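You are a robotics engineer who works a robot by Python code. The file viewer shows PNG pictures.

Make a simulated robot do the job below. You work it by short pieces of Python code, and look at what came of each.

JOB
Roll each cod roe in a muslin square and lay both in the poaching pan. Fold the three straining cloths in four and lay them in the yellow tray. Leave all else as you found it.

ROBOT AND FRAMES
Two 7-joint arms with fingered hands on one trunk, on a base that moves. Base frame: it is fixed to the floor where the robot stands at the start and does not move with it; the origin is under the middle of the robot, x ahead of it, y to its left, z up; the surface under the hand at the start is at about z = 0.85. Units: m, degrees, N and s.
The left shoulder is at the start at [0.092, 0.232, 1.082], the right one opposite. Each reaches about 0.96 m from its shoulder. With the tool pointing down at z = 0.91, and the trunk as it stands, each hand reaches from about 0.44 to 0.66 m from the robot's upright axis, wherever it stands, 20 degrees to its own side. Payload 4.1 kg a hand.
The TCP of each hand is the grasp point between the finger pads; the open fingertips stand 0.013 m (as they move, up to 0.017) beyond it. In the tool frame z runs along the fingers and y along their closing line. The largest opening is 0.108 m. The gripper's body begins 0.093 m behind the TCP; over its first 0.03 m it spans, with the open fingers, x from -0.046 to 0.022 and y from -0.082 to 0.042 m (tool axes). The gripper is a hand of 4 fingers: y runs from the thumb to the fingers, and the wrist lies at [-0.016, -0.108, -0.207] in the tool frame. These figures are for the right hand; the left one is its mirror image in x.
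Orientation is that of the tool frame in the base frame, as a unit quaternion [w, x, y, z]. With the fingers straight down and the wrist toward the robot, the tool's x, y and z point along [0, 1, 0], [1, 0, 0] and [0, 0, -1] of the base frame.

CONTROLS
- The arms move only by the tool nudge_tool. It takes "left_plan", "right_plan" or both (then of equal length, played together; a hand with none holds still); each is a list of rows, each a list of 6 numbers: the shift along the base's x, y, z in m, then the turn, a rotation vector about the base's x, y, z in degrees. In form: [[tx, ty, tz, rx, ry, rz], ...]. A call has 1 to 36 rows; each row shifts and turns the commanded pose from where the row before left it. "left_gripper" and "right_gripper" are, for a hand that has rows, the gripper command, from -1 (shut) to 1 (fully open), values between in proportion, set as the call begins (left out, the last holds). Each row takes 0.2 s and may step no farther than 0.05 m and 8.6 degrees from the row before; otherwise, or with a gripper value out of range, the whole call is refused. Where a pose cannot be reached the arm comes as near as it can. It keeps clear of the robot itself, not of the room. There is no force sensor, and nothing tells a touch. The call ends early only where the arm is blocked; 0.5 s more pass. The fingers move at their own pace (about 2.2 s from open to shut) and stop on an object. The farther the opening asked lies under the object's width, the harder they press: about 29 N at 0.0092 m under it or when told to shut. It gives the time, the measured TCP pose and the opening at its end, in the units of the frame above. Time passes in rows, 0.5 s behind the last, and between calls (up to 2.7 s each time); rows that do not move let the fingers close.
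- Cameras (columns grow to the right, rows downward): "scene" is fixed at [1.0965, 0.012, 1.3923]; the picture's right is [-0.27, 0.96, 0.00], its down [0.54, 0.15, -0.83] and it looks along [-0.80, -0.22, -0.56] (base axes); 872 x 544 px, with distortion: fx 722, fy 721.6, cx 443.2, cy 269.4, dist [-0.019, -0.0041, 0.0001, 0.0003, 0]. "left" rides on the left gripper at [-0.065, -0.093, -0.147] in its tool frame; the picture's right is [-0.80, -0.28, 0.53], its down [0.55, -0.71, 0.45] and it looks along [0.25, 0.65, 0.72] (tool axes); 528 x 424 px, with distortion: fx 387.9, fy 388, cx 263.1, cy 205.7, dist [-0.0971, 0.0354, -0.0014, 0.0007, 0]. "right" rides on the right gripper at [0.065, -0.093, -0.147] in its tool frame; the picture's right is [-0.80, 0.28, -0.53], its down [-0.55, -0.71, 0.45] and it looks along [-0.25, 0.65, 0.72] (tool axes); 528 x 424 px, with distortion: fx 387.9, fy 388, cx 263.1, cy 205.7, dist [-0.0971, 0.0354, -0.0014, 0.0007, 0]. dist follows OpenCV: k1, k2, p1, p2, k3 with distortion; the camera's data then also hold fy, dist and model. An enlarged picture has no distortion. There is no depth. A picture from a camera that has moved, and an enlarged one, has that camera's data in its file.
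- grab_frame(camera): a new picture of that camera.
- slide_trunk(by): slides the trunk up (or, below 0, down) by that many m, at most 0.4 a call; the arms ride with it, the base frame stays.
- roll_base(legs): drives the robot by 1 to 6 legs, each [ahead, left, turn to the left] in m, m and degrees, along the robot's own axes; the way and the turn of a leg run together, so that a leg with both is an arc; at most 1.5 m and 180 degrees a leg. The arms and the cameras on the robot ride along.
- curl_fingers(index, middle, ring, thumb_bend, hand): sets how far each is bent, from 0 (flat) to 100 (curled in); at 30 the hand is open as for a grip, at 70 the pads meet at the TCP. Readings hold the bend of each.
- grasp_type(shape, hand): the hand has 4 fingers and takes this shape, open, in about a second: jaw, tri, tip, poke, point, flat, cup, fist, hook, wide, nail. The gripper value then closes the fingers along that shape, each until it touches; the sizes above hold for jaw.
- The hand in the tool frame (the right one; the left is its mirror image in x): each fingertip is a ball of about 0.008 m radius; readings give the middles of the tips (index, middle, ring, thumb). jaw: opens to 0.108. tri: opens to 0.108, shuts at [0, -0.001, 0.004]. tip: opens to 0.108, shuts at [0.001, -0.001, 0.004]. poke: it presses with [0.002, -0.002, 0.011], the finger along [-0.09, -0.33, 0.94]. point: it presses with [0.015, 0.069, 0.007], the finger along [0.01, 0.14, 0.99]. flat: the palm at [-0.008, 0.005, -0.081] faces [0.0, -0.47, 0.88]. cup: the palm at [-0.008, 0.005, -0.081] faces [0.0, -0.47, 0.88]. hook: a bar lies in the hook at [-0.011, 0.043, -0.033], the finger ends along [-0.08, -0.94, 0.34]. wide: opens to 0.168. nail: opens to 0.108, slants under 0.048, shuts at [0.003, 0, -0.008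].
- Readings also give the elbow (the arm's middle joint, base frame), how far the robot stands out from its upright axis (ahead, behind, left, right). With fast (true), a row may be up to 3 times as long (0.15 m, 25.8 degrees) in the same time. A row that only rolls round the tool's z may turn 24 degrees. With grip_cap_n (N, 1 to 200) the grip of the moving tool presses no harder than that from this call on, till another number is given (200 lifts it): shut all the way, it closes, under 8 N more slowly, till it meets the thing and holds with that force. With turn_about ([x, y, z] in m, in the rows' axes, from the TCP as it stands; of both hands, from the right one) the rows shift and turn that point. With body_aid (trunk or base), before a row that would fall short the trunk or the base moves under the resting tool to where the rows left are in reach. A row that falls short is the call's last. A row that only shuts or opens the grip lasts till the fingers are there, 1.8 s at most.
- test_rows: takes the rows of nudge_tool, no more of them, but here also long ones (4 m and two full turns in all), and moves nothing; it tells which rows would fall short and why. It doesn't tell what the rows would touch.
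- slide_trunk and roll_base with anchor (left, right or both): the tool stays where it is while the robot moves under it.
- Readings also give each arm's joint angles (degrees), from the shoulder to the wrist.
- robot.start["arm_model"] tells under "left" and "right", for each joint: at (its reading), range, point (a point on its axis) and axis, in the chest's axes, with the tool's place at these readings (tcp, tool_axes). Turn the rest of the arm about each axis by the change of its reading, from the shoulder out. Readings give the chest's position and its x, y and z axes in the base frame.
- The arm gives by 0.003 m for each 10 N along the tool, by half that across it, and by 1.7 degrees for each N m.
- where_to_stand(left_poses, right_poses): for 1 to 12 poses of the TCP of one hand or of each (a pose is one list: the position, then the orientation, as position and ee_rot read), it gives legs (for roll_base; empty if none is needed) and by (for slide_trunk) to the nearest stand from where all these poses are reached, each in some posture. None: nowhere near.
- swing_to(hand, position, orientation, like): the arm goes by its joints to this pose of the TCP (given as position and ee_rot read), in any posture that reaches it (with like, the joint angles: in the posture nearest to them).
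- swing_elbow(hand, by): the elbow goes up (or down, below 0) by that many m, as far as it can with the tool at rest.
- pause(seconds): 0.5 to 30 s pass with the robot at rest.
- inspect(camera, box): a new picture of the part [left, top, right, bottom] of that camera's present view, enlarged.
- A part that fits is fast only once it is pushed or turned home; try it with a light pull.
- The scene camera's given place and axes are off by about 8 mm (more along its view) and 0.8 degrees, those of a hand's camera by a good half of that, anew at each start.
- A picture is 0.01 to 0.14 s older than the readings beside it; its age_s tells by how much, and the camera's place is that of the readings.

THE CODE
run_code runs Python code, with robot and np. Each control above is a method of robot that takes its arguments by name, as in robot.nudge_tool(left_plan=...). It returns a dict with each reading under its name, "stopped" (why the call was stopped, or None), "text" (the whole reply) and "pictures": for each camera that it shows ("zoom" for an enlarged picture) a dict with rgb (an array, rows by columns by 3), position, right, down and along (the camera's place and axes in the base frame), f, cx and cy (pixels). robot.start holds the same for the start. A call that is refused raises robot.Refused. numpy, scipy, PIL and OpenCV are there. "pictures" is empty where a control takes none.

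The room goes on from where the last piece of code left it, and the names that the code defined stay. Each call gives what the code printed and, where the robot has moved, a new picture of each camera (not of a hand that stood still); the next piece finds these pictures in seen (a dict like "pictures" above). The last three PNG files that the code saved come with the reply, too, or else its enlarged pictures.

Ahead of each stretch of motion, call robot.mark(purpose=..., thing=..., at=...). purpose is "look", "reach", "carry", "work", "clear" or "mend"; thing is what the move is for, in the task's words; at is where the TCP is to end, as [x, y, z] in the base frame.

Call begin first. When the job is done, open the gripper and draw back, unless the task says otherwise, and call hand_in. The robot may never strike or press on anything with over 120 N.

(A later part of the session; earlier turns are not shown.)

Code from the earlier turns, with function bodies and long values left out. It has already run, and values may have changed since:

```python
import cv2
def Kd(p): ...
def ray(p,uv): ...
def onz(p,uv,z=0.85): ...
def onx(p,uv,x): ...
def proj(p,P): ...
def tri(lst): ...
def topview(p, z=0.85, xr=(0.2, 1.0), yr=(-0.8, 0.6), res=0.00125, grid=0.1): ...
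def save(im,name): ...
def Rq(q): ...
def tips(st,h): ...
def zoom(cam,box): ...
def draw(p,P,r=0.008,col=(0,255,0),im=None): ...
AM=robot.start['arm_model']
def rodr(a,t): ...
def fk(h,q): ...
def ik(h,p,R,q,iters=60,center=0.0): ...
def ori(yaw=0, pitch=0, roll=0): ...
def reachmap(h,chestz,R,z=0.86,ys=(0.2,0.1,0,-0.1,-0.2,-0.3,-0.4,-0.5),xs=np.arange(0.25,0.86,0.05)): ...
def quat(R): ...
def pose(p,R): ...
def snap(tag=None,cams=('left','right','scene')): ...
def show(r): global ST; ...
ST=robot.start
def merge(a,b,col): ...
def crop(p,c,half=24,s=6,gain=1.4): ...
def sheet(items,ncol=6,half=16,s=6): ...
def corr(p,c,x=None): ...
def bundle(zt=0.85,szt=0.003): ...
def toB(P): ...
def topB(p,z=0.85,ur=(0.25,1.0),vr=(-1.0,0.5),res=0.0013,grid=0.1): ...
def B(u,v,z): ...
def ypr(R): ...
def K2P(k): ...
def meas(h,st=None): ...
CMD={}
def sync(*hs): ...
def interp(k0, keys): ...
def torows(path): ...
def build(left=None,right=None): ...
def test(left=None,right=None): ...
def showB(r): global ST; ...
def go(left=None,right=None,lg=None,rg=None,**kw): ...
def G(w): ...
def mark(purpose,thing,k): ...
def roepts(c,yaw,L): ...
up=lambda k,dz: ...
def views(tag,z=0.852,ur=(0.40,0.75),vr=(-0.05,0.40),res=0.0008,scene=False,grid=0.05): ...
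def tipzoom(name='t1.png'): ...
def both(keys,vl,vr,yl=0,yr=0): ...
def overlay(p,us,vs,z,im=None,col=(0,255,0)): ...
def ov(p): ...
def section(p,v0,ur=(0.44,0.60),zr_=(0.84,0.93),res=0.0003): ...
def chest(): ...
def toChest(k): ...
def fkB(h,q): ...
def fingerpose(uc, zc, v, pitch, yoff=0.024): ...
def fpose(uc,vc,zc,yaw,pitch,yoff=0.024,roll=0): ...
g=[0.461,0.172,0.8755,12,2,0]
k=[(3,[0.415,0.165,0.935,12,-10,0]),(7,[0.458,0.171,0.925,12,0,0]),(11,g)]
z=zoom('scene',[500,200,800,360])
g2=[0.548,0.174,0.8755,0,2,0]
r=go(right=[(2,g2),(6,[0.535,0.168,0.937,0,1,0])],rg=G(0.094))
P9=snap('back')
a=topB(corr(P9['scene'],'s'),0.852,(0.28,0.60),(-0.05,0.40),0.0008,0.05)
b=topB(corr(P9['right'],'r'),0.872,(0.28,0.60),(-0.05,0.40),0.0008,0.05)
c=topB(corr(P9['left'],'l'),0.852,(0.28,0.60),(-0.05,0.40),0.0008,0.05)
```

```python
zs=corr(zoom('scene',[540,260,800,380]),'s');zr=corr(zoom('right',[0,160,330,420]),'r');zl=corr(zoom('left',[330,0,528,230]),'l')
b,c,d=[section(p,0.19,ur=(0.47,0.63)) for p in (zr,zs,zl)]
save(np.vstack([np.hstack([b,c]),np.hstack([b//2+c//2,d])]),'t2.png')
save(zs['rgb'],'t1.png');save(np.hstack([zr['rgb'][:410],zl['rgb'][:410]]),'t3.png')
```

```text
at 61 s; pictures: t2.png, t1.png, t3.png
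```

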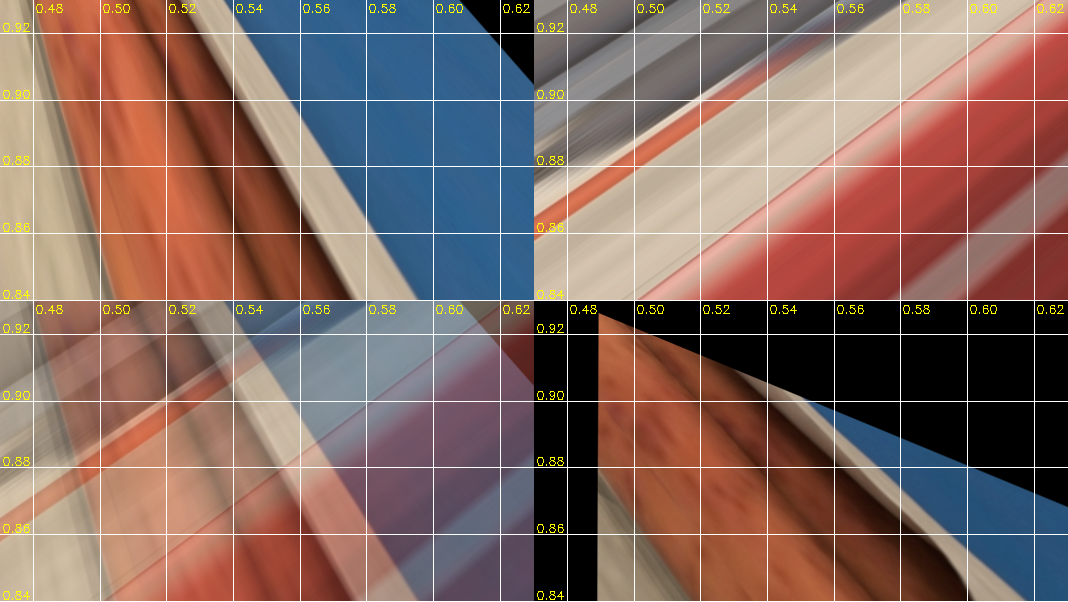

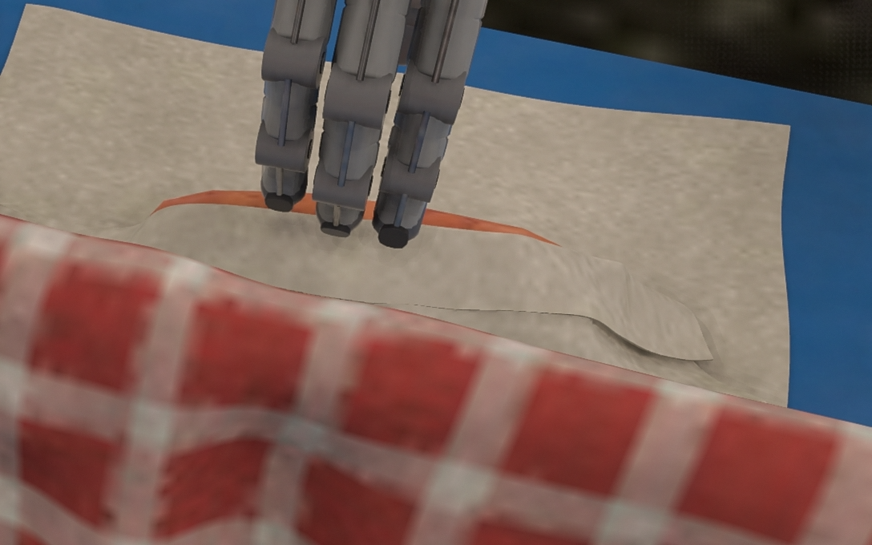

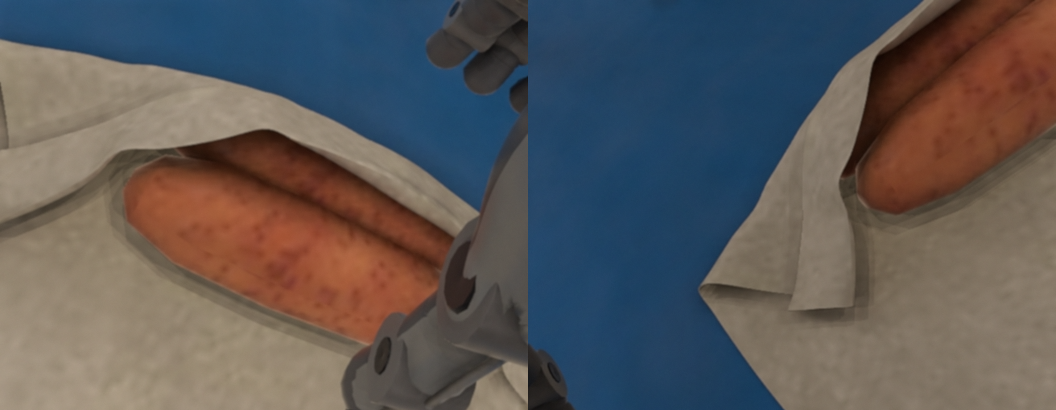

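```python
g=[0.5475,0.178,0.9045,0,0,0]
mark('mend','muslin square',g)
r=go(right=[(5,[0.545,0.176,0.93,0,0,0]),(9,g)],rg=G(0.034))
z1=zoom('right',[60,160,390,420])
r=go(right=[(5,g)],rg=-1,grip_cap_n=15)
z2=zoom('right',[60,160,390,420])
save(np.hstack([z1['rgb'],z2['rgb']]),'t1.png')
```

```text
t 62.7 stopped None chest z 1.3331
  left [0.4272 0.3711 0.9404] [-0.1  0.2  0.1] err mm [-2.8  1.1  0.4] w 0.0334 bend [58.0, 58.0, 58.0, 58.0] q [-12.2, 57.0, 2.2, 126.5, -139.1, 66.7, -152.3]
  right [0.5454 0.1797 0.9059] [ 0.2  0.  -0.3] err mm [-2.1  1.7  1.4] w 0.0342 bend [58.0, 57.0, 57.0, 57.0] q [58.2, 3.5, -84.3, 88.6, 19.2, -89.9, 99.1]
  >> right joints allow a turn about the tool's z of: [50.0, -80.0]
t 65.4 stopped None chest z 1.3331
  left [0.4271 0.3712 0.9404] [-0.1  0.2  0.1] err mm [-2.9  1.2  0.4] w 0.0334 bend [58.0, 58.0, 58.0, 58.0] q [-12.2, 57.0, 2.2, 126.4, -139.1, 66.7, -152.3]
  right [0.5451 0.1793 0.9058] [ 0.3  0.2 -0.3] err mm [-2.4  1.3  1.3] w 0.0003 bend [70.0, 72.0, 72.0, 70.0] q [58.3, 3.5, -84.3, 88.8, 19.2, -90.0, 99.1]
  >> right joints allow a turn about the tool's z of: [50.0, -80.0]
at 65 s; pictures: scene, right, t1.png
```

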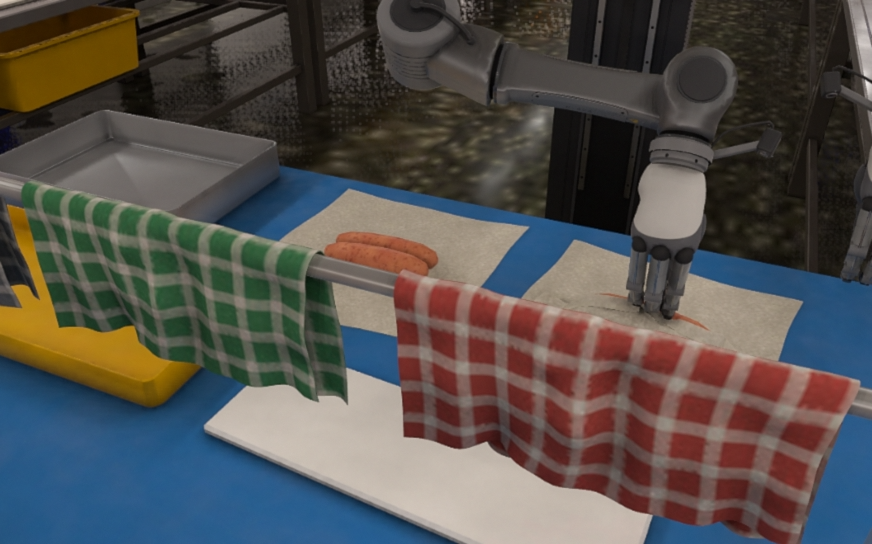

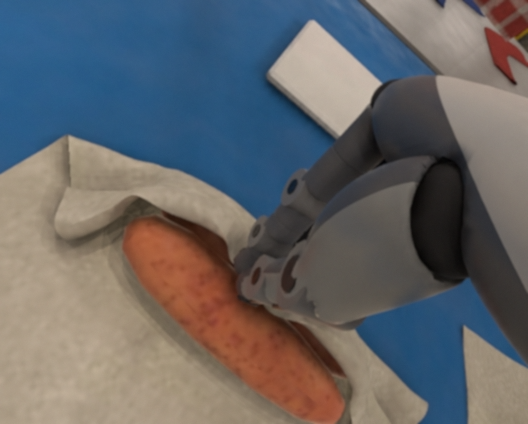

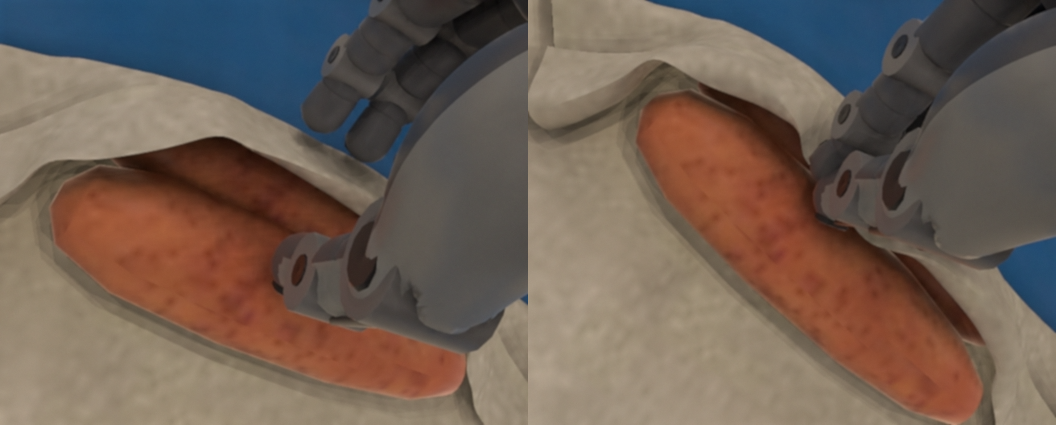

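```python
def look(tag,items,ur,vr,res=0.0008,grid=0.05,ncol=2,name='t1.png',gain=1.2):
    P=snap(tag);ims=[]
    for cam,z in items:
        im=np.clip(topB(corr(P[cam],cam),z,ur,vr,res,grid)*gain,0,255).astype(np.uint8)
        for h in ('left','right'):
            for t in toB(tips(ST,h)): cv2.circle(im,(int((vr[1]-t[1])/res),int((ur[1]-t[0])/res)),2,(0,255,0),-1)
        cv2.putText(im,'%s z=%.3f'%(cam,z),(60,im.shape[0]-6),0,0.5,(255,255,255),1)
        ims.append(im)
    while len(ims)%ncol: ims.append(ims[0]*0)
    save(np.vstack([np.hstack(ims[i:i+ncol]) for i in range(0,len(ims),ncol)]),name);return P
P10=look('turned',[('scene',0.852),('right',0.873),('left',0.852),('right',0.852)],(0.32,0.66),(-0.05,0.40))
```

```text
at 67 s; pictures: t1.png
```

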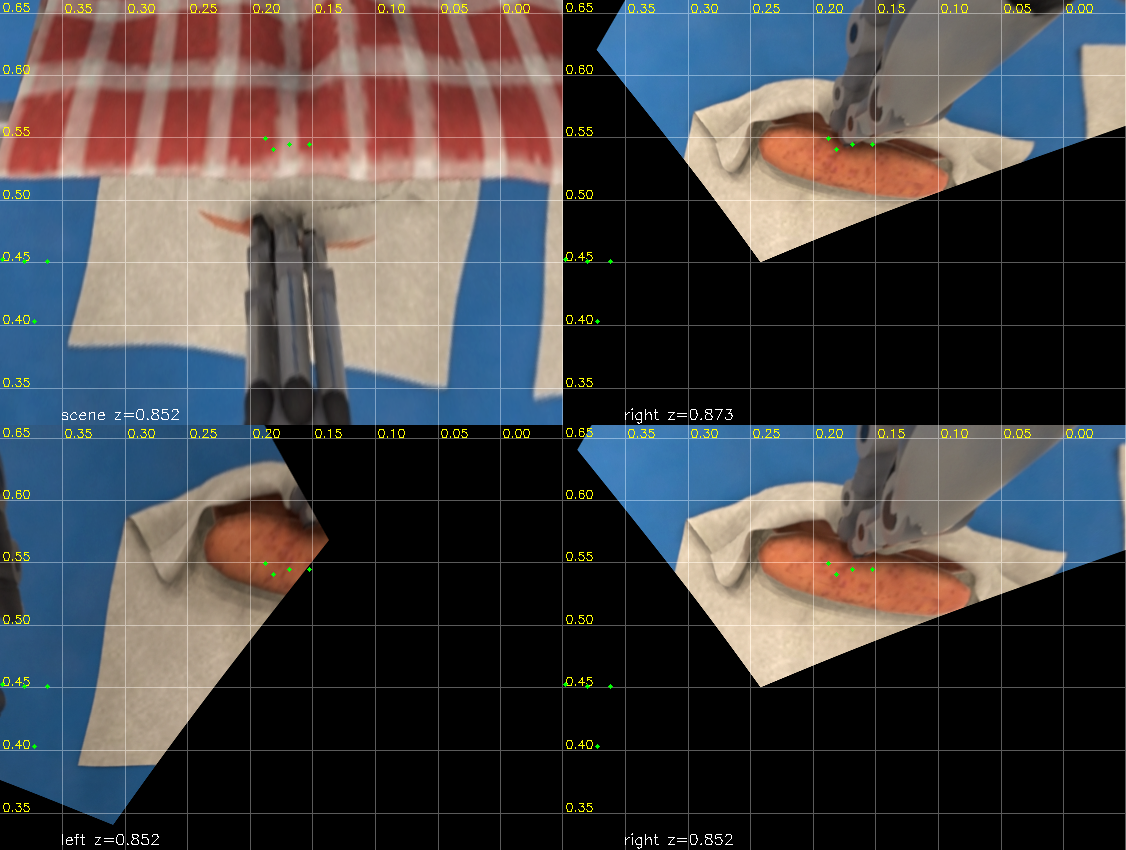

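```python
mark('mend','muslin square',[0.625,0.168,0.864])
r=go(right=[(2,[0.555,0.177,0.916,-1,0,0]),(5,[0.595,0.173,0.917,-5,0,0]),(9,[0.634,0.169,0.888,-7,0,0])])
z2=zoom('right',[0,100,400,420]);save(z2['rgb'],'t2.png')
P=look('open',[('right',0.87),('left',0.852)],(0.45,0.75),(-0.05,0.40))
```

```text
t 69.8 stopped None chest z 1.3335
  left [0.4271 0.3711 0.9405] [-0.1  0.2  0.1] err mm [-2.9  1.1  0.5] w 0.0334 bend [58.0, 58.0, 58.0, 58.0] q [-12.3, 57.0, 2.2, 126.5, -139.2, 66.6, -152.3]
  right [0.6316 0.1707 0.8891] [-6.8 -0.   0. ] err mm [-2.4  1.7  1.1] w 0.0003 bend [70.0, 71.0, 71.0, 70.0] q [61.5, 0.6, -82.2, 70.5, 22.9, -80.6, 97.9]
  >> right joints allow a turn about the tool's z of: [40.0, -80.0]
at 70 s; pictures: scene, right, t2.png, t1.png
```

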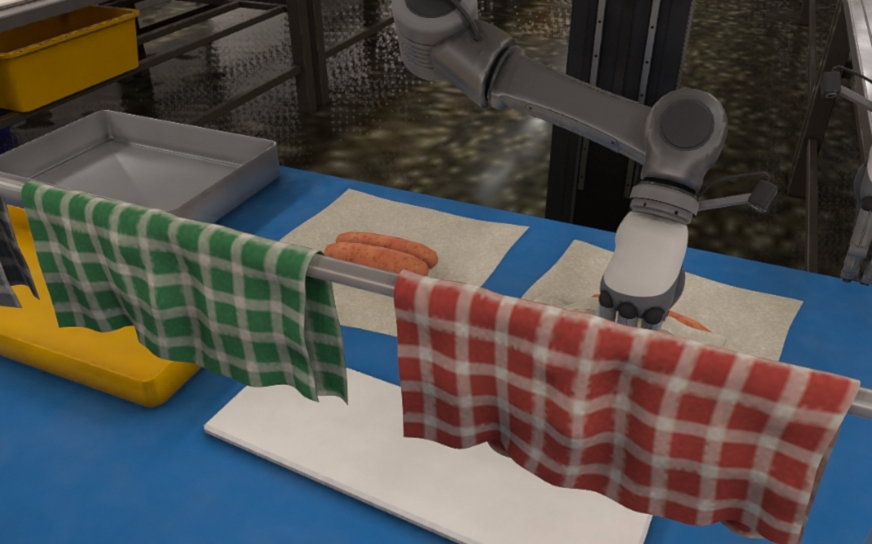

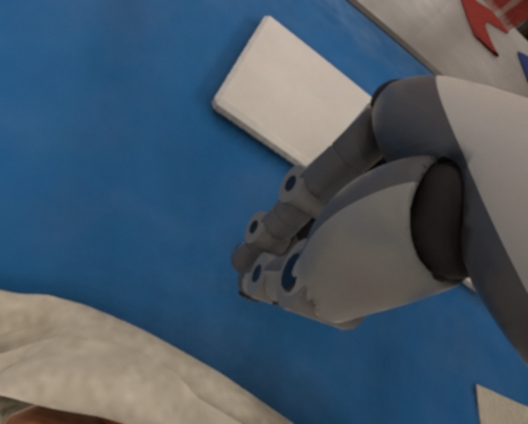

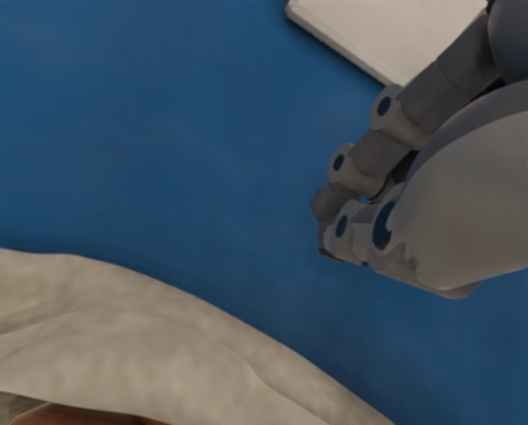

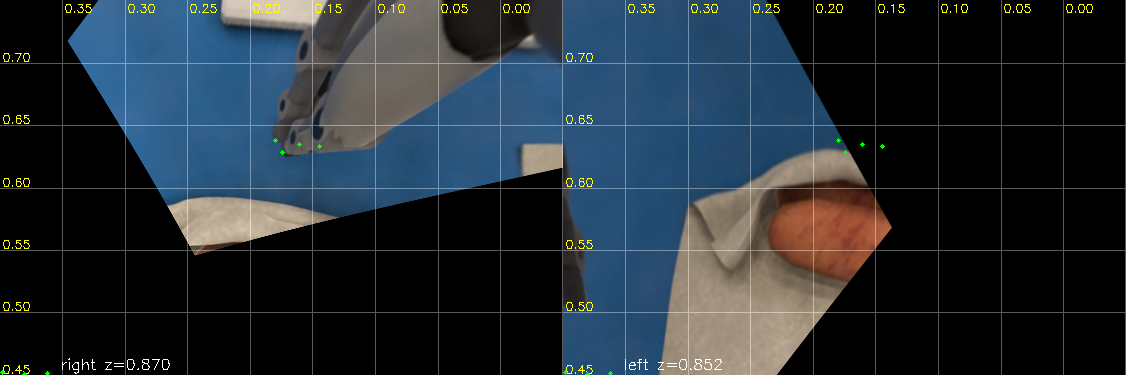

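```python
def frame(cu,cv,yaw):
    a=np.radians(yaw);d=np.array([np.cos(a),np.sin(a)]);n=np.array([-d[1],d[0]])
    def F(s,t,z,pitch=0,dyaw=0,roll=0):
        p=np.array([cu,cv])+s*d+t*n; return [p[0],p[1],z,yaw+dyaw,pitch,roll]
    return F
F=frame(0.531,0.168,-9)
aL=F(-0.164+0.004+0.018,0.103,0.885); aR=F(-0.160+0.004+0.018,-0.099,0.885)
print(aL,aR)
mark('reach','muslin square',aR)
k=dict(left=[(6,[0.42,0.335,0.93,-5,0,0]),(12,aL)],right=[(3,[0.615,0.16,0.93,-7,0,0]),(8,[0.46,0.105,0.93,-9,0,0]),(12,aR)])
test(**k)
r=go(**k,lg=G(0.02),rg=G(0.02))
P=look('nearL',[('left',0.852),('right',0.852),('scene',0.852)],(0.30,0.56),(-0.02,0.40),res=0.0007,grid=0.02)
```

```text
[np.float64(0.4068610055346342), np.float64(0.291945593117012), 0.885, -9, 0, 0] [np.float64(0.3792119969588882), np.float64(0.09180681045663323), 0.885, -9, 0, 0]
TEST: every row is in reach
left fingertips at the last pose, as now bent (base frame): [[0.304, 0.181, 0.882], [0.31, 0.2, 0.882], [0.315, 0.216, 0.886], [0.261, 0.205, 0.883]]
right fingertips at the last pose, as now bent (base frame): [[0.238, 0.01, 0.881], [0.231, -0.007, 0.882], [0.227, -0.025, 0.886], [0.229, 0.005, 0.883]]
t 72.8 stopped None chest z 1.3331
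  left [0.4043 0.2929 0.8856] [-9.  -0.2 -0.1] err mm [-2.6  1.   0.6] w 0.0205 bend [63.0, 62.0, 62.0, 63.0] q [-9.7, 52.6, -11.8, 128.1, -148.5, 63.5, -152.4]
  right [0.3758 0.095  0.8863] [-8.8  0.3 -0.1] err mm [-3.4  3.2  1.3] w 0.0207 bend [63.0, 63.0, 62.0, 62.0] q [44.3, 8.8, -95.2, 115.5, 7.5, -114.5, 116.8]
  >> left joints allow a turn about the tool's z of: [20.0, -20.0] | right joints allow a turn about the tool's z of: [0.0, -220.0]
at 73 s; pictures: scene, right, left, t1.png
```

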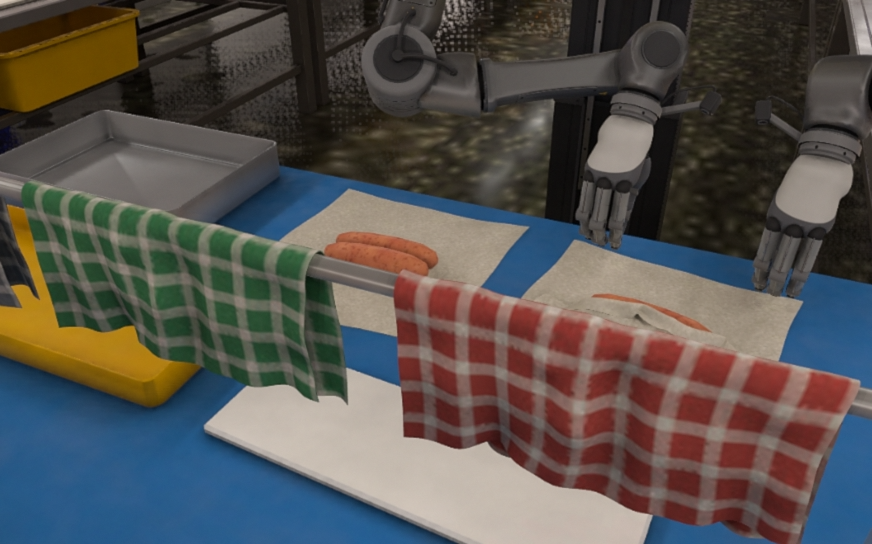

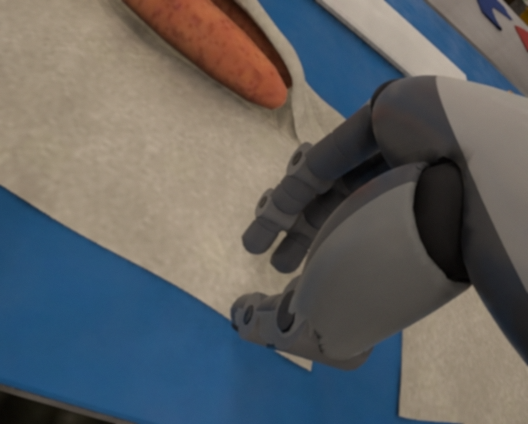

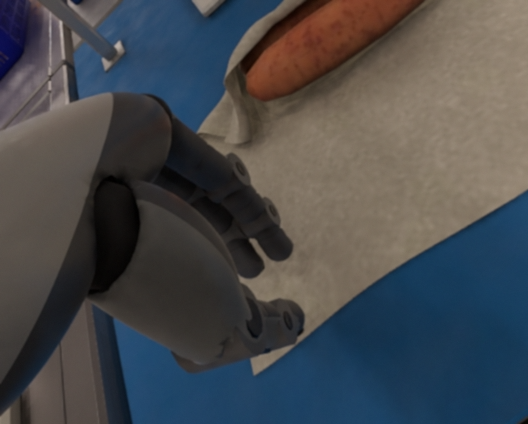

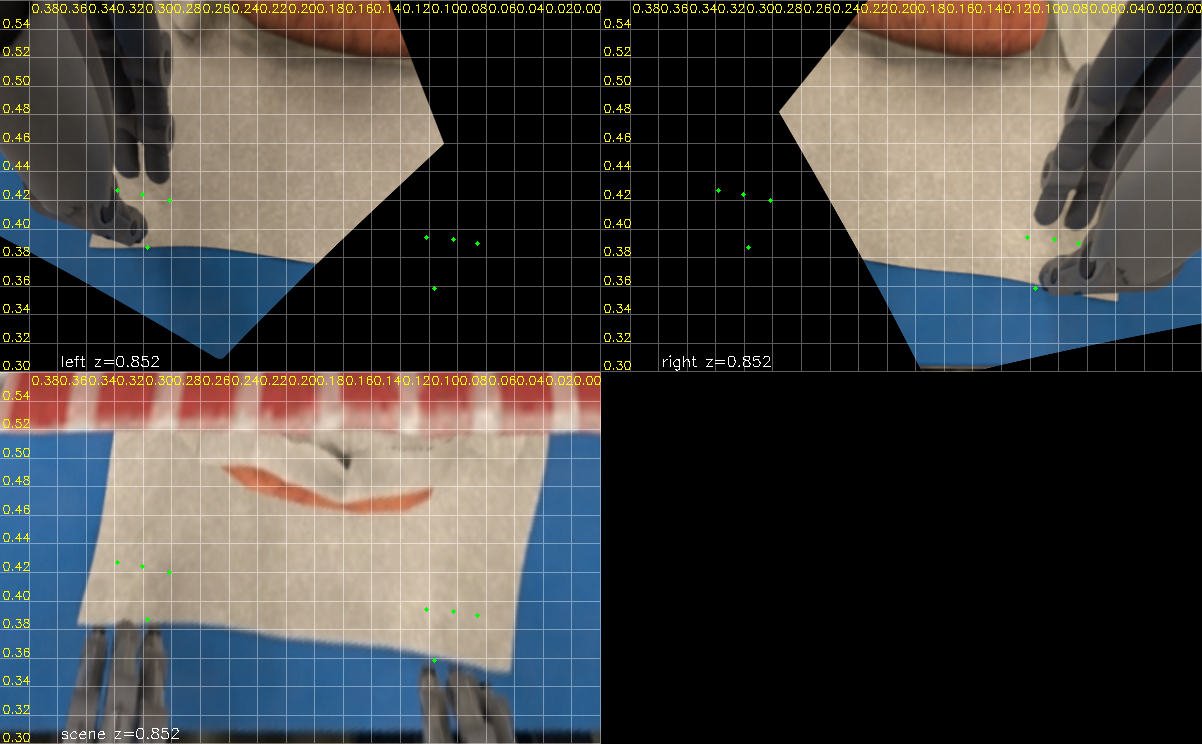

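```python
zs=zoom('scene',[560,265,760,375]);zl=zoom('left',[190,0,450,150]);zr=zoom('right',[90,0,350,150])
save(zs['rgb'],'t1.png');save(np.hstack([zl['rgb'],zr['rgb']]),'t2.png')
```

```text
at 73 s; pictures: t1.png, t2.png
```

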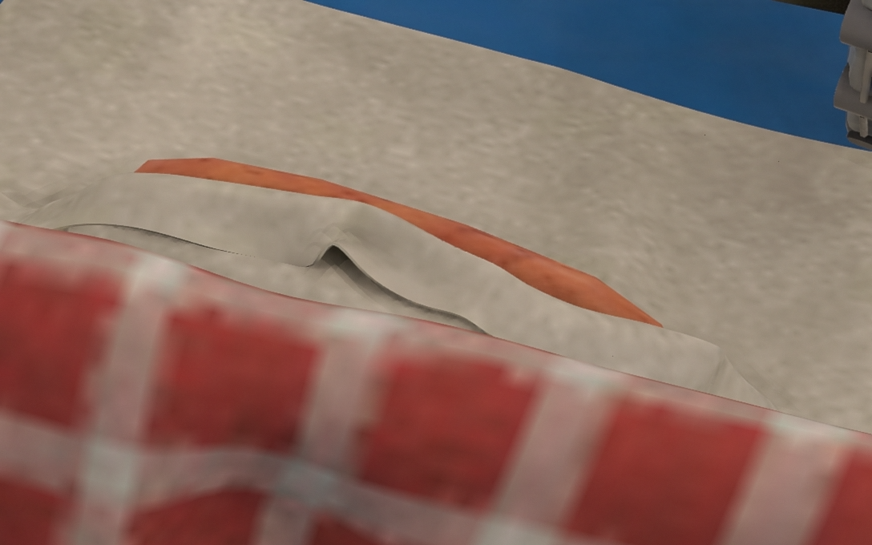

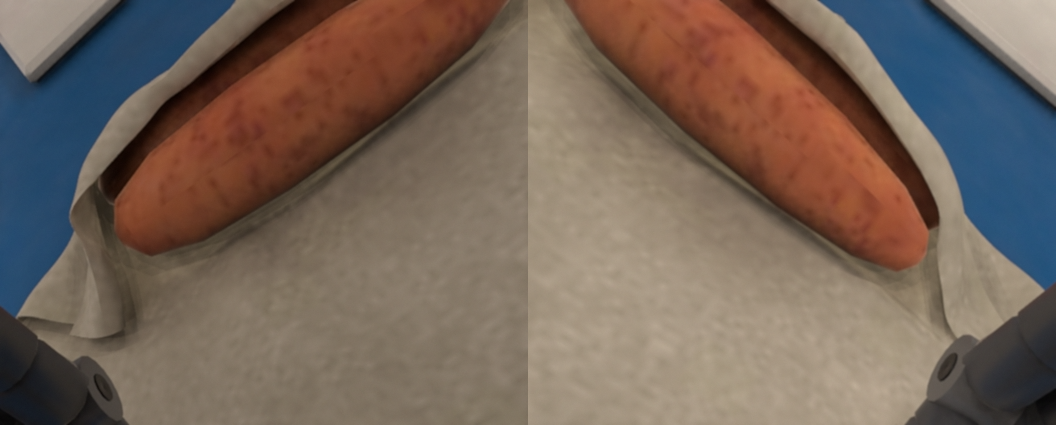

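```python
pL=list(aL);pL[0]+=0.0045;pL[2]=0.860; pR=list(aR);pR[0]+=0.0065;pR[1]-=0.002;pR[2]=0.860
mark('reach','muslin square',pR)
r=go(left=[(3,up(pL,0.007)),(5,pL)],right=[(3,up(pR,0.007)),(5,pR)])
print(toB(tips(r,'left')),toB(tips(r,'right')))
mark('work','muslin square',pR)
r=go(left=[(6,pL)],right=[(6,pR)],lg=-1,rg=-1,grip_cap_n=15)
tipzoom()
```

```text
t 74.2 stopped None chest z 1.3325
  left [0.4094 0.2932 0.8629] [-9.  -0.2 -0.1] err mm [-2.   1.2  2.9] w 0.0209 bend [63.0, 62.0, 62.0, 63.0] q [-9.4, 51.4, -13.9, 124.6, -150.1, 60.4, -153.3]
  right [0.3829 0.0925 0.8624] [-8.8  0.3 -0.2] err mm [-2.9  2.7  2.4] w 0.0211 bend [63.0, 63.0, 62.0, 62.0] q [43.4, 9.5, -96.2, 112.0, 6.4, -110.5, 116.6]
  >> left joints allow a turn about the tool's z of: [20.0, -10.0] | right joints allow a turn about the tool's z of: [10.0, -230.0]
[[0.4251 0.2818 0.8598]
 [0.4288 0.3005 0.8586]
 [0.432  0.3177 0.8616]
 [0.3917 0.2969 0.8605]] [[0.4006 0.0988 0.8578]
 [0.3985 0.08   0.8595]
 [0.3963 0.0633 0.8633]
 [0.365  0.0936 0.8598]]
t 76.1 stopped None chest z 1.3322
  left [0.4105 0.2924 0.8644] [-9.  -0.1 -0.1] err mm [-0.9  0.5  4.4] w 0.0 bend [70.0, 71.0, 72.0, 70.0] q [-9.3, 51.3, -13.9, 124.7, -150.2, 60.5, -153.3]
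  right [0.3826 0.0929 0.8628] [-8.6  0.1 -0.1] err mm [-3.1  3.1  2.8] w 0.0002 bend [70.0, 72.0, 72.0, 70.0] q [43.4, 9.5, -96.1, 112.1, 6.5, -110.4, 116.6]
  >> left joints allow a turn about the tool's z of: [20.0, -10.0] | right joints allow a turn about the tool's z of: [10.0, -230.0]
at 76 s; pictures: scene, right, left, t1.png
```

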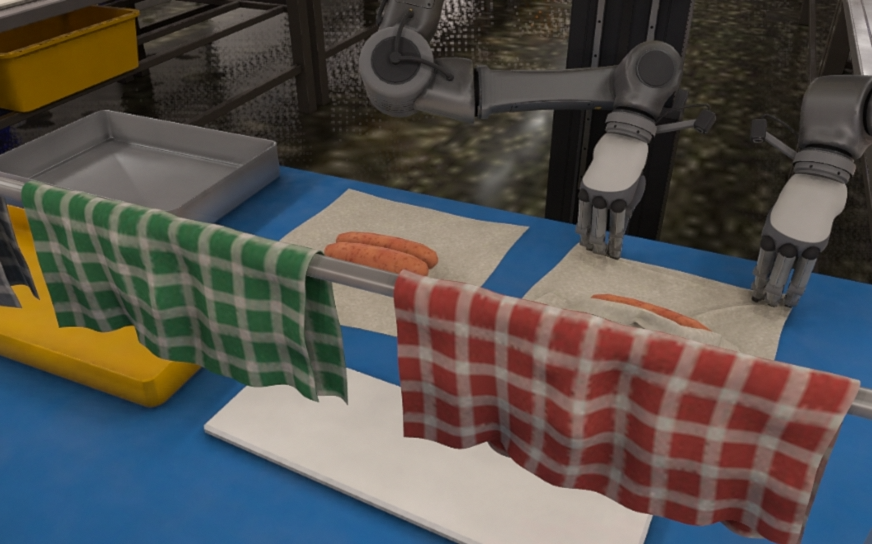

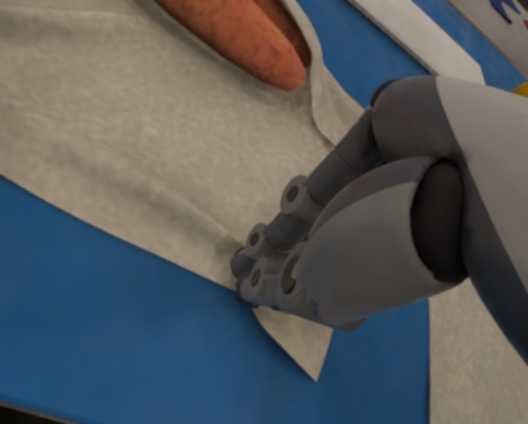

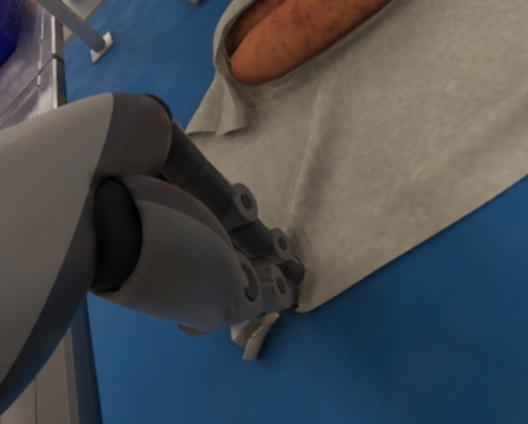

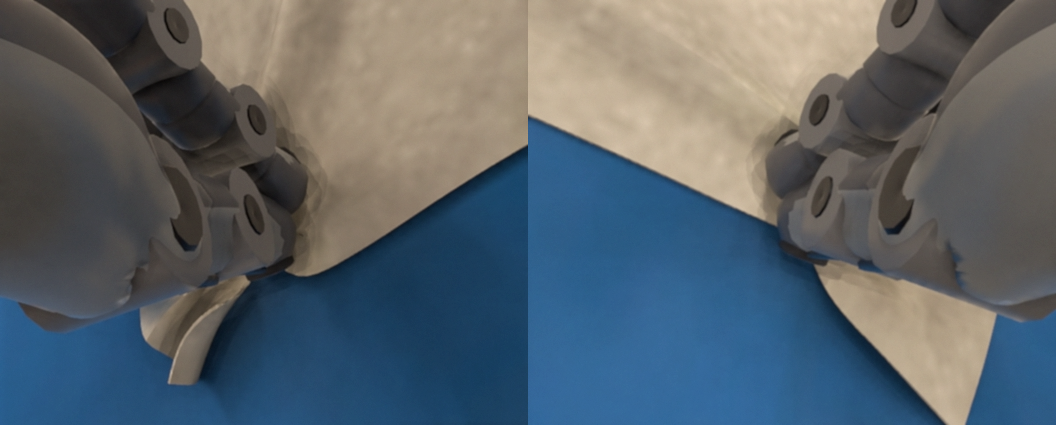

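```python
def two(F,keys,tl,tr,yl=0,yr=0):
    return dict(left=[(k[0],F(k[1],tl-(k[4] if len(k)>4 else 0),k[2],k[3],yl)) for k in keys],right=[(k[0],F(k[1],tr+(k[4] if len(k)>4 else 0),k[2],k[3],yr)) for k in keys])
mark('work','muslin square',F(0.056,-0.099,0.897))
k=two(F,[(3,-0.122,0.887,-1),(6,-0.085,0.928,-4),(9,-0.025,0.958,-8)],0.103,-0.100)
test(**k)
r=go(**k)
zs=zoom('scene',[520,200,830,380]);save(zs['rgb'],'t1.png')
```

```text
TEST: every row is in reach
left fingertips at the last pose, as now bent (base frame): [[0.395, 0.155, 0.955], [0.399, 0.173, 0.954], [0.404, 0.19, 0.958], [0.39, 0.165, 0.956]]
right fingertips at the last pose, as now bent (base frame): [[0.343, -0.022, 0.955], [0.334, -0.039, 0.956], [0.332, -0.056, 0.958], [0.333, -0.027, 0.956]]
t 78.4 stopped None chest z 1.3322
  left [0.5208 0.276  0.9598] [-9.  -7.8 -0.3] err mm [-1.7  2.4  1.8] w 0.0 bend [70.0, 71.0, 71.0, 70.0] q [18.3, 52.2, -17.9, 114.8, -134.9, 80.6, -152.6]
  right [0.4883 0.0747 0.9582] [-8.8 -8.   0. ] err mm [-2.4  1.6  0.2] w 0.0002 bend [70.0, 71.0, 71.0, 70.0] q [55.0, 16.8, -78.2, 115.0, 28.1, -107.0, 107.1]
  >> left joints allow a turn about the tool's z of: [20.0, -50.0] | right joints allow a turn about the tool's z of: [60.0, -270.0]
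at 78 s; pictures: scene, right, left, t1.png
```

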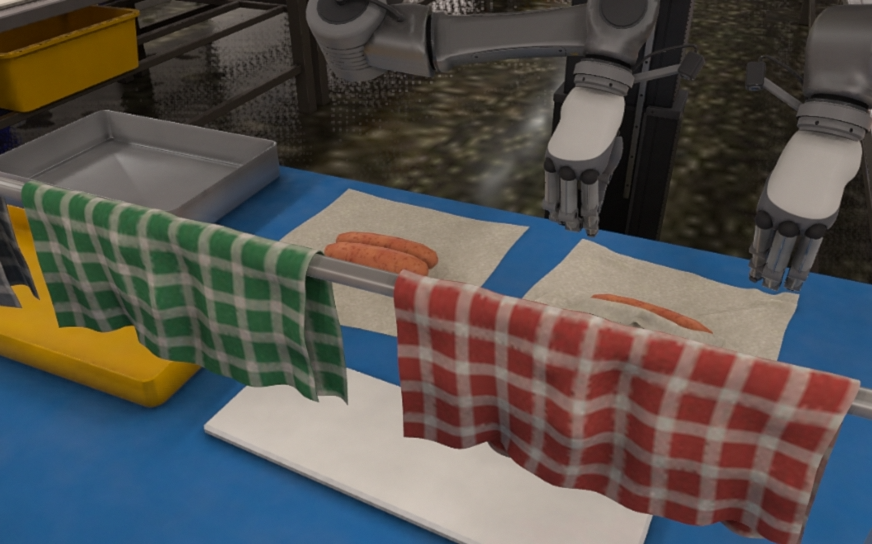

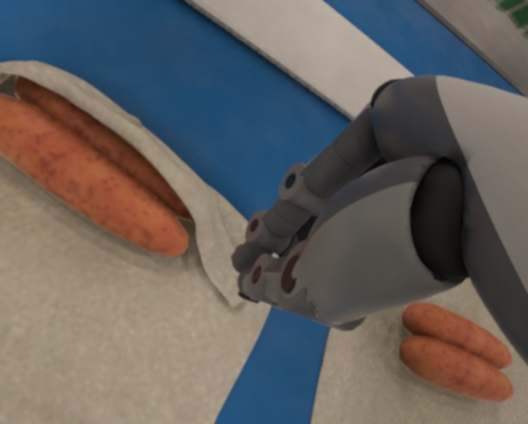

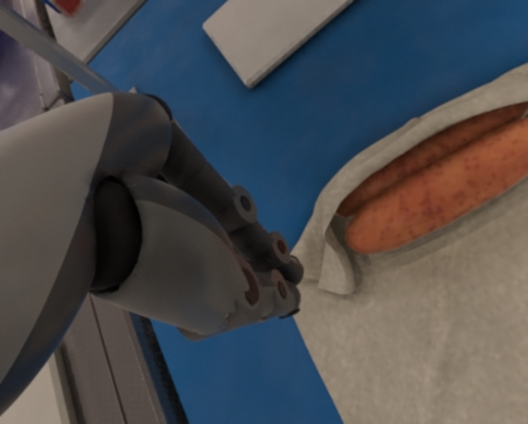

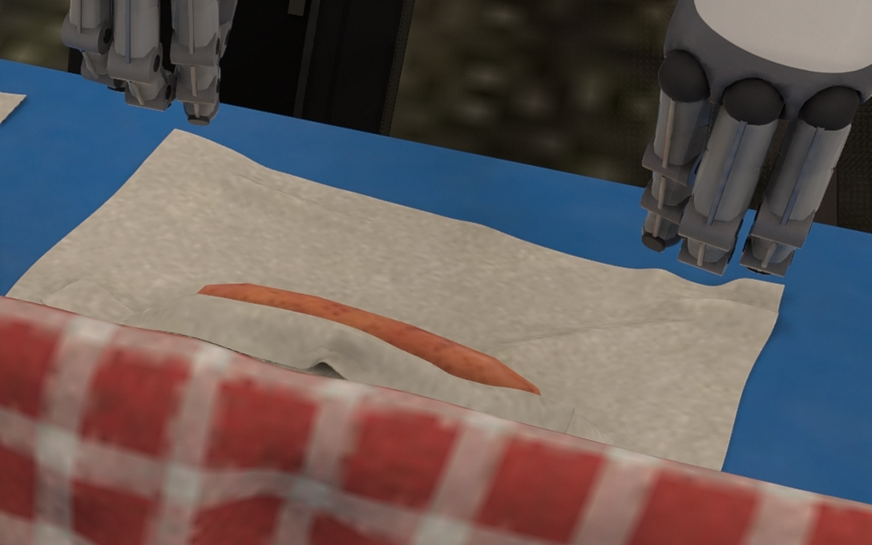

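```python
P=look('near2',[('scene',0.852),('right',0.873),('left',0.873)],(0.30,0.62),(-0.02,0.40),res=0.0007,grid=0.05)
def twoH(F,keys,t0=0.0,yl=-90,yr=90):
    # keys: row, s, half separation, z, turn about the fold axis
    return dict(left=[(k[0],F(k[1],t0+k[2],k[3],0,yl,-k[4])) for k in keys],right=[(k[0],F(k[1],t0-k[2],k[3],0,yr,k[4])) for k in keys])
for yy in (90,75):
    k=twoH(F,[(14,-0.148,0.111,0.89,0),(17,-0.148,0.111,0.861,0),(20,-0.148,0.091,0.861,0),(24,-0.10,0.091,0.94,12),(28,-0.02,0.091,0.975,28),(32,0.045,0.091,0.945,40),(36,0.062,0.091,0.89,45)],yl=-yy,yr=yy)
    test(**k)
```

```text
!! too fast left 0.0306 8.94
!! too fast right 0.0304 8.94
TEST: left hand would fall short: row 23, 24, 25, 26, 27, 28, 29, 30, 31, 32, 33, 34, 35, 36 (row 23: joint 3, 5 at its end (1 is at the shoulder); short by 0.03 m and 4.0 degrees; the last pose is in reach with the trunk moved by -0.15 m; with body_aid the robot looks for a place from which the rows are in reach)
left fingertips at the last pose, as now bent (base frame): [[0.468, 0.129, 0.894], [0.48, 0.125, 0.881], [0.493, 0.119, 0.871], [0.475, 0.136, 0.889]]
right fingertips at the last pose, as now bent (base frame): [[0.417, -0.037, 0.895], [0.43, -0.045, 0.881], [0.444, -0.047, 0.872], [0.421, -0.047, 0.891]]
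TEST: left hand would fall short: row 25, 26 (row 25: joint 3, 5 at its end (1 is at the shoulder); short by 0.022 m and 4.0 degrees; the last pose is in reach with the trunk moved by -0.05 m; with body_aid the robot looks for a place from which the rows are in reach)
left fingertips at the last pose, as now bent (base frame): [[0.468, 0.126, 0.894], [0.48, 0.126, 0.881], [0.495, 0.124, 0.871], [0.473, 0.135, 0.889]]
right fingertips at the last pose, as now bent (base frame): [[0.419, -0.035, 0.895], [0.43, -0.045, 0.881], [0.443, -0.052, 0.871], [0.421, -0.046, 0.891]]
at 81 s; pictures: scene, t1.png
```

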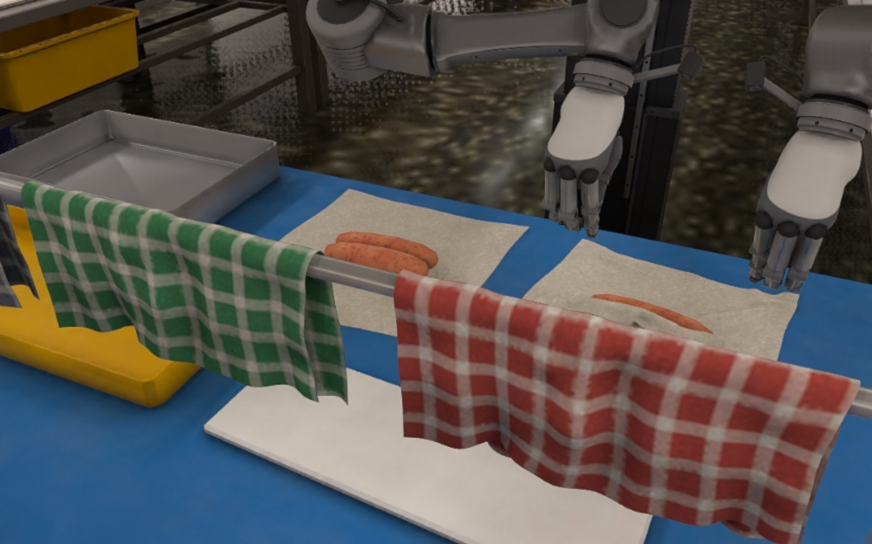

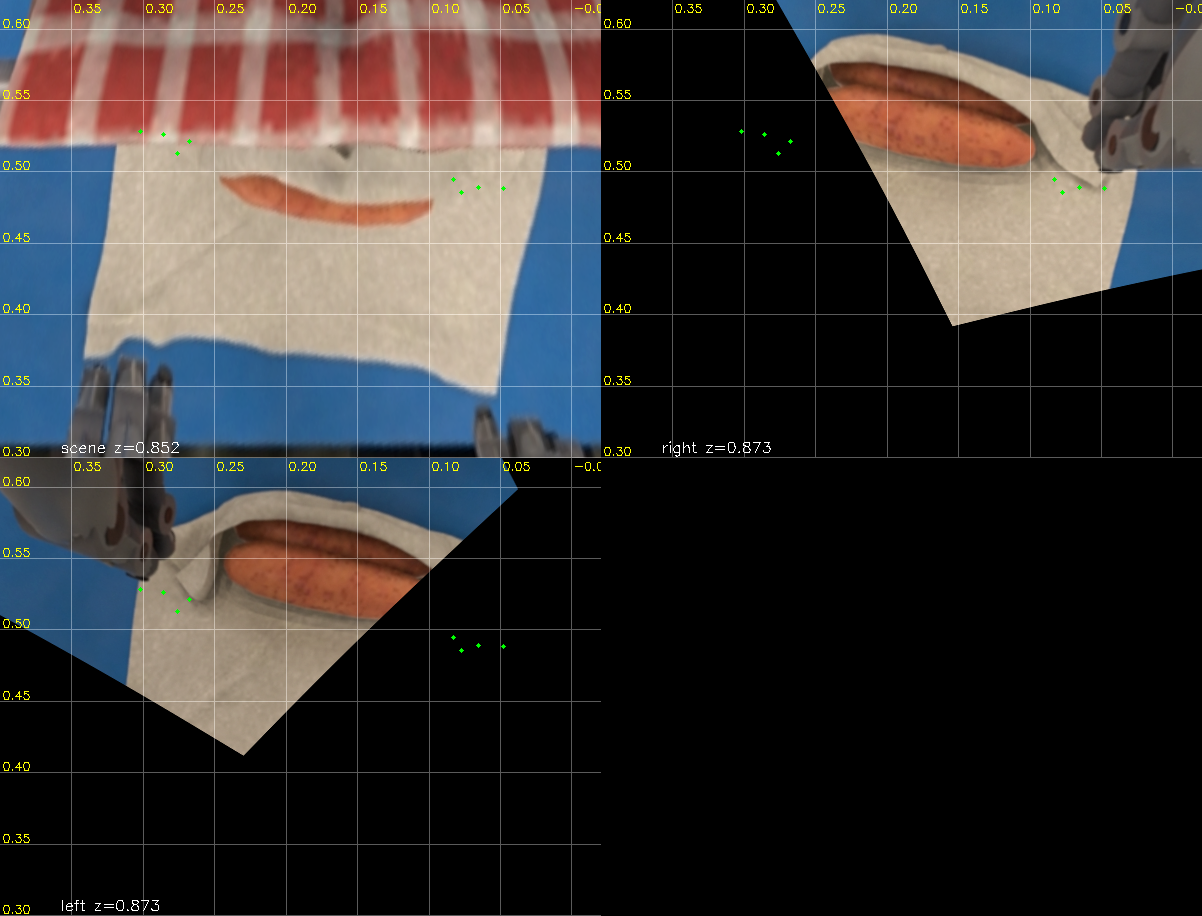

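```python
rng=np.random.default_rng(0)
def sols(h,k,n=150):
    p,R=toChest(k);out=[];rg=AM[h]['rg']
    for i in range(n):
        q,e,pts=ik(h,p,R,rng.uniform(rg[:,0],rg[:,1]),iters=50)
        if e<1e-3 and not any(np.abs(q-o).max()<0.2 for o in out): out.append(q)
    return out
def sweep(h,q0,q1):
    P=np.array([fkB(h,q0+s*(q1-q0))[0] for s in np.linspace(0,1,21)])
    a,b=P[0],P[-1];d=(b-a)/np.linalg.norm(b-a);t=np.clip((P-a)@d,0,np.linalg.norm(b-a))
    return np.linalg.norm(P-(a+t[:,None]*d),axis=1).max(),P[:,2].min(),np.linalg.norm(np.diff(P,axis=0),axis=1).sum()
q0=np.radians(ST['left_joint angles'])
tgt=F(-0.148,0.111,0.92,0,-90)
for q in sorted(sols('left',tgt),key=lambda q:(q[5]>0,q[2])):
    print(np.round(np.degrees(q)),'elbow',np.round(fkB('left',q)[2][3],2),'sweep',np.round(sweep('left',q0,q),2))
```

```text
[  95.   69. -138.  118.  161.  -19. -110.] elbow [0.35 0.51 1.44] sweep [0.42 0.91 1.25]
[  90.   74. -130.  122.  140.  -20.  -92.] elbow [0.32 0.54 1.42] sweep [0.41 0.92 1.19]
[  84.   77. -123.  124.  128.  -22.  -81.] elbow [0.3  0.55 1.41] sweep [0.4  0.92 1.16]
[ 63.  83. -98. 126. 111. -32. -68.] elbow [0.25 0.59 1.36] sweep [0.38 0.92 1.11]
[ 34.  81. -62. 126. 102. -46. -62.] elbow [0.2  0.6  1.29] sweep [0.36 0.92 1.11]
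[ 23.  77. -47. 126.  98. -54. -60.] elbow [0.18 0.6  1.25] sweep [0.36 0.92 1.12]
[  9.  66. -27. 126.  92. -70. -59.] elbow [0.14 0.58 1.17] sweep [0.37 0.92 1.17]
[  2.  48.  -9. 125.  84. -92. -59.] elbow [0.12 0.52 1.07] sweep [0.4  0.92 1.26]
[   2.   30.    3.  125.   76. -111.  -62.] elbow [0.12 0.44 1.  ] sweep [0.42 0.92 1.34]
[  85.   76. -142.  113.  -10.   22.   46.] elbow [0.3  0.55 1.4 ] sweep [0.23 0.92 0.49]
[  78.   78. -132.  111.  -23.   25.   57.] elbow [0.29 0.57 1.38] sweep [0.2  0.92 0.43]
[  67.   81. -115.  108.  -38.   31.   70.] elbow [0.27 0.58 1.36] sweep [0.16 0.92 0.35]
[  57.   81. -101.  107.  -47.   36.   78.] elbow [0.25 0.59 1.33] sweep [0.13 0.92 0.31]
[ 47.  81. -88. 106. -54.  40.  84.] elbow [0.23 0.6  1.31] sweep [0.11 0.92 0.27]
[ 30.  78. -63. 104. -65.  51.  92.] elbow [0.2  0.6  1.26] sweep [0.08 0.92 0.22]
[ 21.  74. -48. 103. -72.  58.  95.] elbow [0.18 0.6  1.22] sweep [0.06 0.92 0.2 ]
[ 13.  67. -34. 103. -79.  67.  98.] elbow [0.16 0.58 1.18] sweep [0.05 0.92 0.19]
[  6.  55. -17. 102. -89.  82.  99.] elbow [0.14 0.55 1.11] sweep [0.04 0.92 0.19]
[  4.  44.  -4. 102. -98.  96.  98.] elbow [0.13 0.5  1.06] sweep [0.03 0.92 0.2 ]
[   4.   33.    7.  102. -108.  108.   96.] elbow [0.13 0.45 1.01] sweep [0.03 0.92 0.21]
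[ 88. -11. 138. 126. 103. 104. -26.] elbow [0.44 0.09 1.27] sweep [0.61 0.92 1.68]
at 81 s; pictures: none, as the robot has not moved
```

```python
def testq(**k):
    paths,rows=build(**k)
    r=robot.test_rows(**{h+'_plan':x for h,x in rows.items()}); return ' | '.join(l[:260] for l in r['text'].split('\n') if 'fingertips at' not in l)
keysH=[(14,-0.148,0.111,0.89,0),(17,-0.148,0.111,0.861,0),(20,-0.148,0.091,0.861,0),(24,-0.10,0.091,0.94,12),(28,-0.02,0.091,0.975,28),(32,0.045,0.091,0.945,40),(36,0.062,0.091,0.89,45)]
for yl,sc in ((-75,0),(-75,0.5),(-65,1),(-65,0.5),(-85,0),(88,-1),(88,-0.5)):
    k=twoH(F,keysH,yl=yl,yr=84)
    for a in k['left']: a[1][5]*=sc
    print(yl,sc,testq(**k))
```

```text
-75 0 every row is in reach
-75 0.5 every row is in reach
-65 1 left hand would fall short: row 35, 36 (row 35: joint 4, 5 at its end (1 is at the shoulder); short by 0.006 m and 0.0 degrees; the last pose is in reach with the trunk moved by -0.05 m; with body_aid the robot looks for a place from which the rows are in reac
-65 0.5 every row is in reach
-85 0 every row is in reach
!! too fast left 0.0306 8.74
88 -1 every row is in reach
!! too fast left 0.0306 8.74
88 -0.5 every row is in reach
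at 83 s; pictures: scene
```

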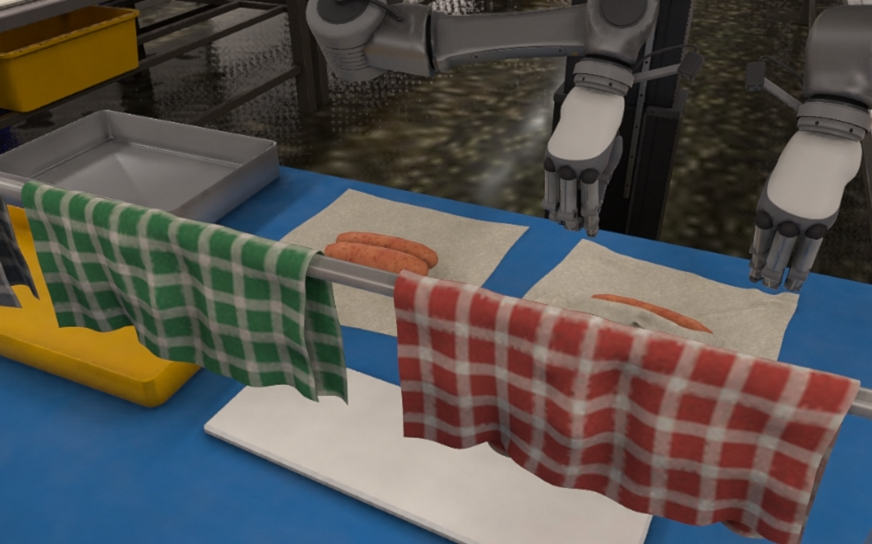

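```python
aL=F(-0.152,0.105,0.885,0,-78); aR=F(-0.146,-0.103,0.885,0,80)
mark('mend','muslin square',aR)
k=dict(left=[(9,F(-0.135,0.11,0.925,0,-62)),(14,aL)],right=[(9,F(-0.13,-0.11,0.925,0,64)),(14,aR)])
print(testq(**k))
r=go(**k,lg=G(0.038),rg=G(0.038))
P=look('nearH',[('left',0.852),('right',0.852),('scene',0.852)],(0.30,0.56),(-0.02,0.40),res=0.0007,grid=0.05)
```

```text
!! too fast right 0.0154 8.78
every row is in reach
!! too fast right 0.0154 8.78
Traceback (most recent call last):
  File "code47", line 6, in <module>
    r=go(**k,lg=G(0.038),rg=G(0.038))
  File "code12", line 49, in go
    r=robot.nudge_tool(**args,**kw)
Refused: row 5 steps farther than a row can; nothing moved
at 83 s; pictures: scene
```

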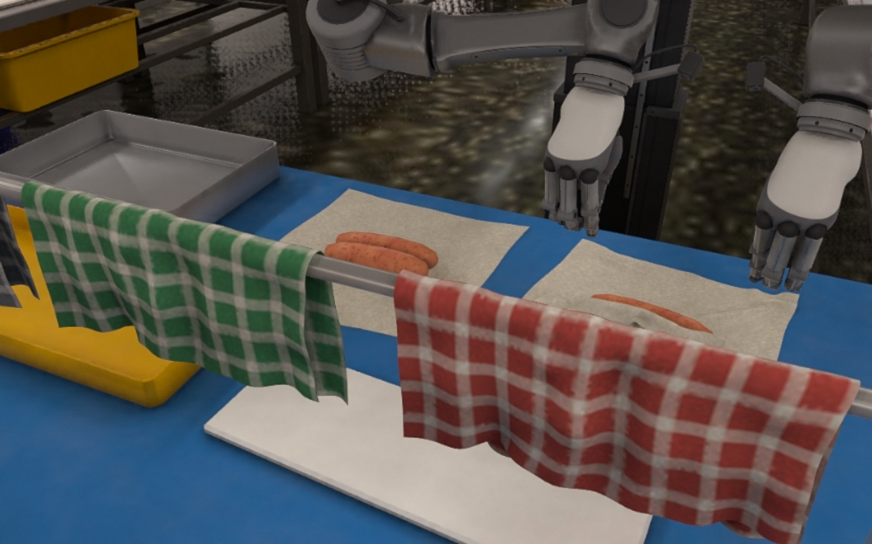

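```python
k=dict(left=[(9,F(-0.13,0.11,0.925,0,-55)),(14,aL)],right=[(9,F(-0.125,-0.11,0.925,0,57)),(14,aR)])
print(testq(**k))
r=go(**k,lg=G(0.038),rg=G(0.038))
P=look('nearH',[('left',0.852),('right',0.852),('scene',0.852)],(0.30,0.56),(-0.02,0.40),res=0.0007,grid=0.05)
```

```text
every row is in reach
t 89.1 stopped None chest z 1.3326
  left [0.3961 0.2963 0.8862] [-87.1   0.2  -0.2] err mm [-1.2  0.8  1.2] w 0.0369 bend [56.0, 56.0, 56.0, 56.0] q [93.2, 61.3, -146.5, 109.1, -149.0, -18.4, -150.7]
  right [0.3699 0.09   0.8869] [71.3  0.3 -0.2] err mm [-0.8  0.9  1.9] w 0.0384 bend [56.0, 55.0, 56.0, 55.0] q [60.4, 29.3, -104.9, 122.7, 13.4, -50.7, 60.8]
  >> left joints allow a turn about the tool's z of: [10.0, -30.0] | right joints allow a turn about the tool's z of: [80.0, -130.0]
at 89 s; pictures: scene, right, left, t1.png
```

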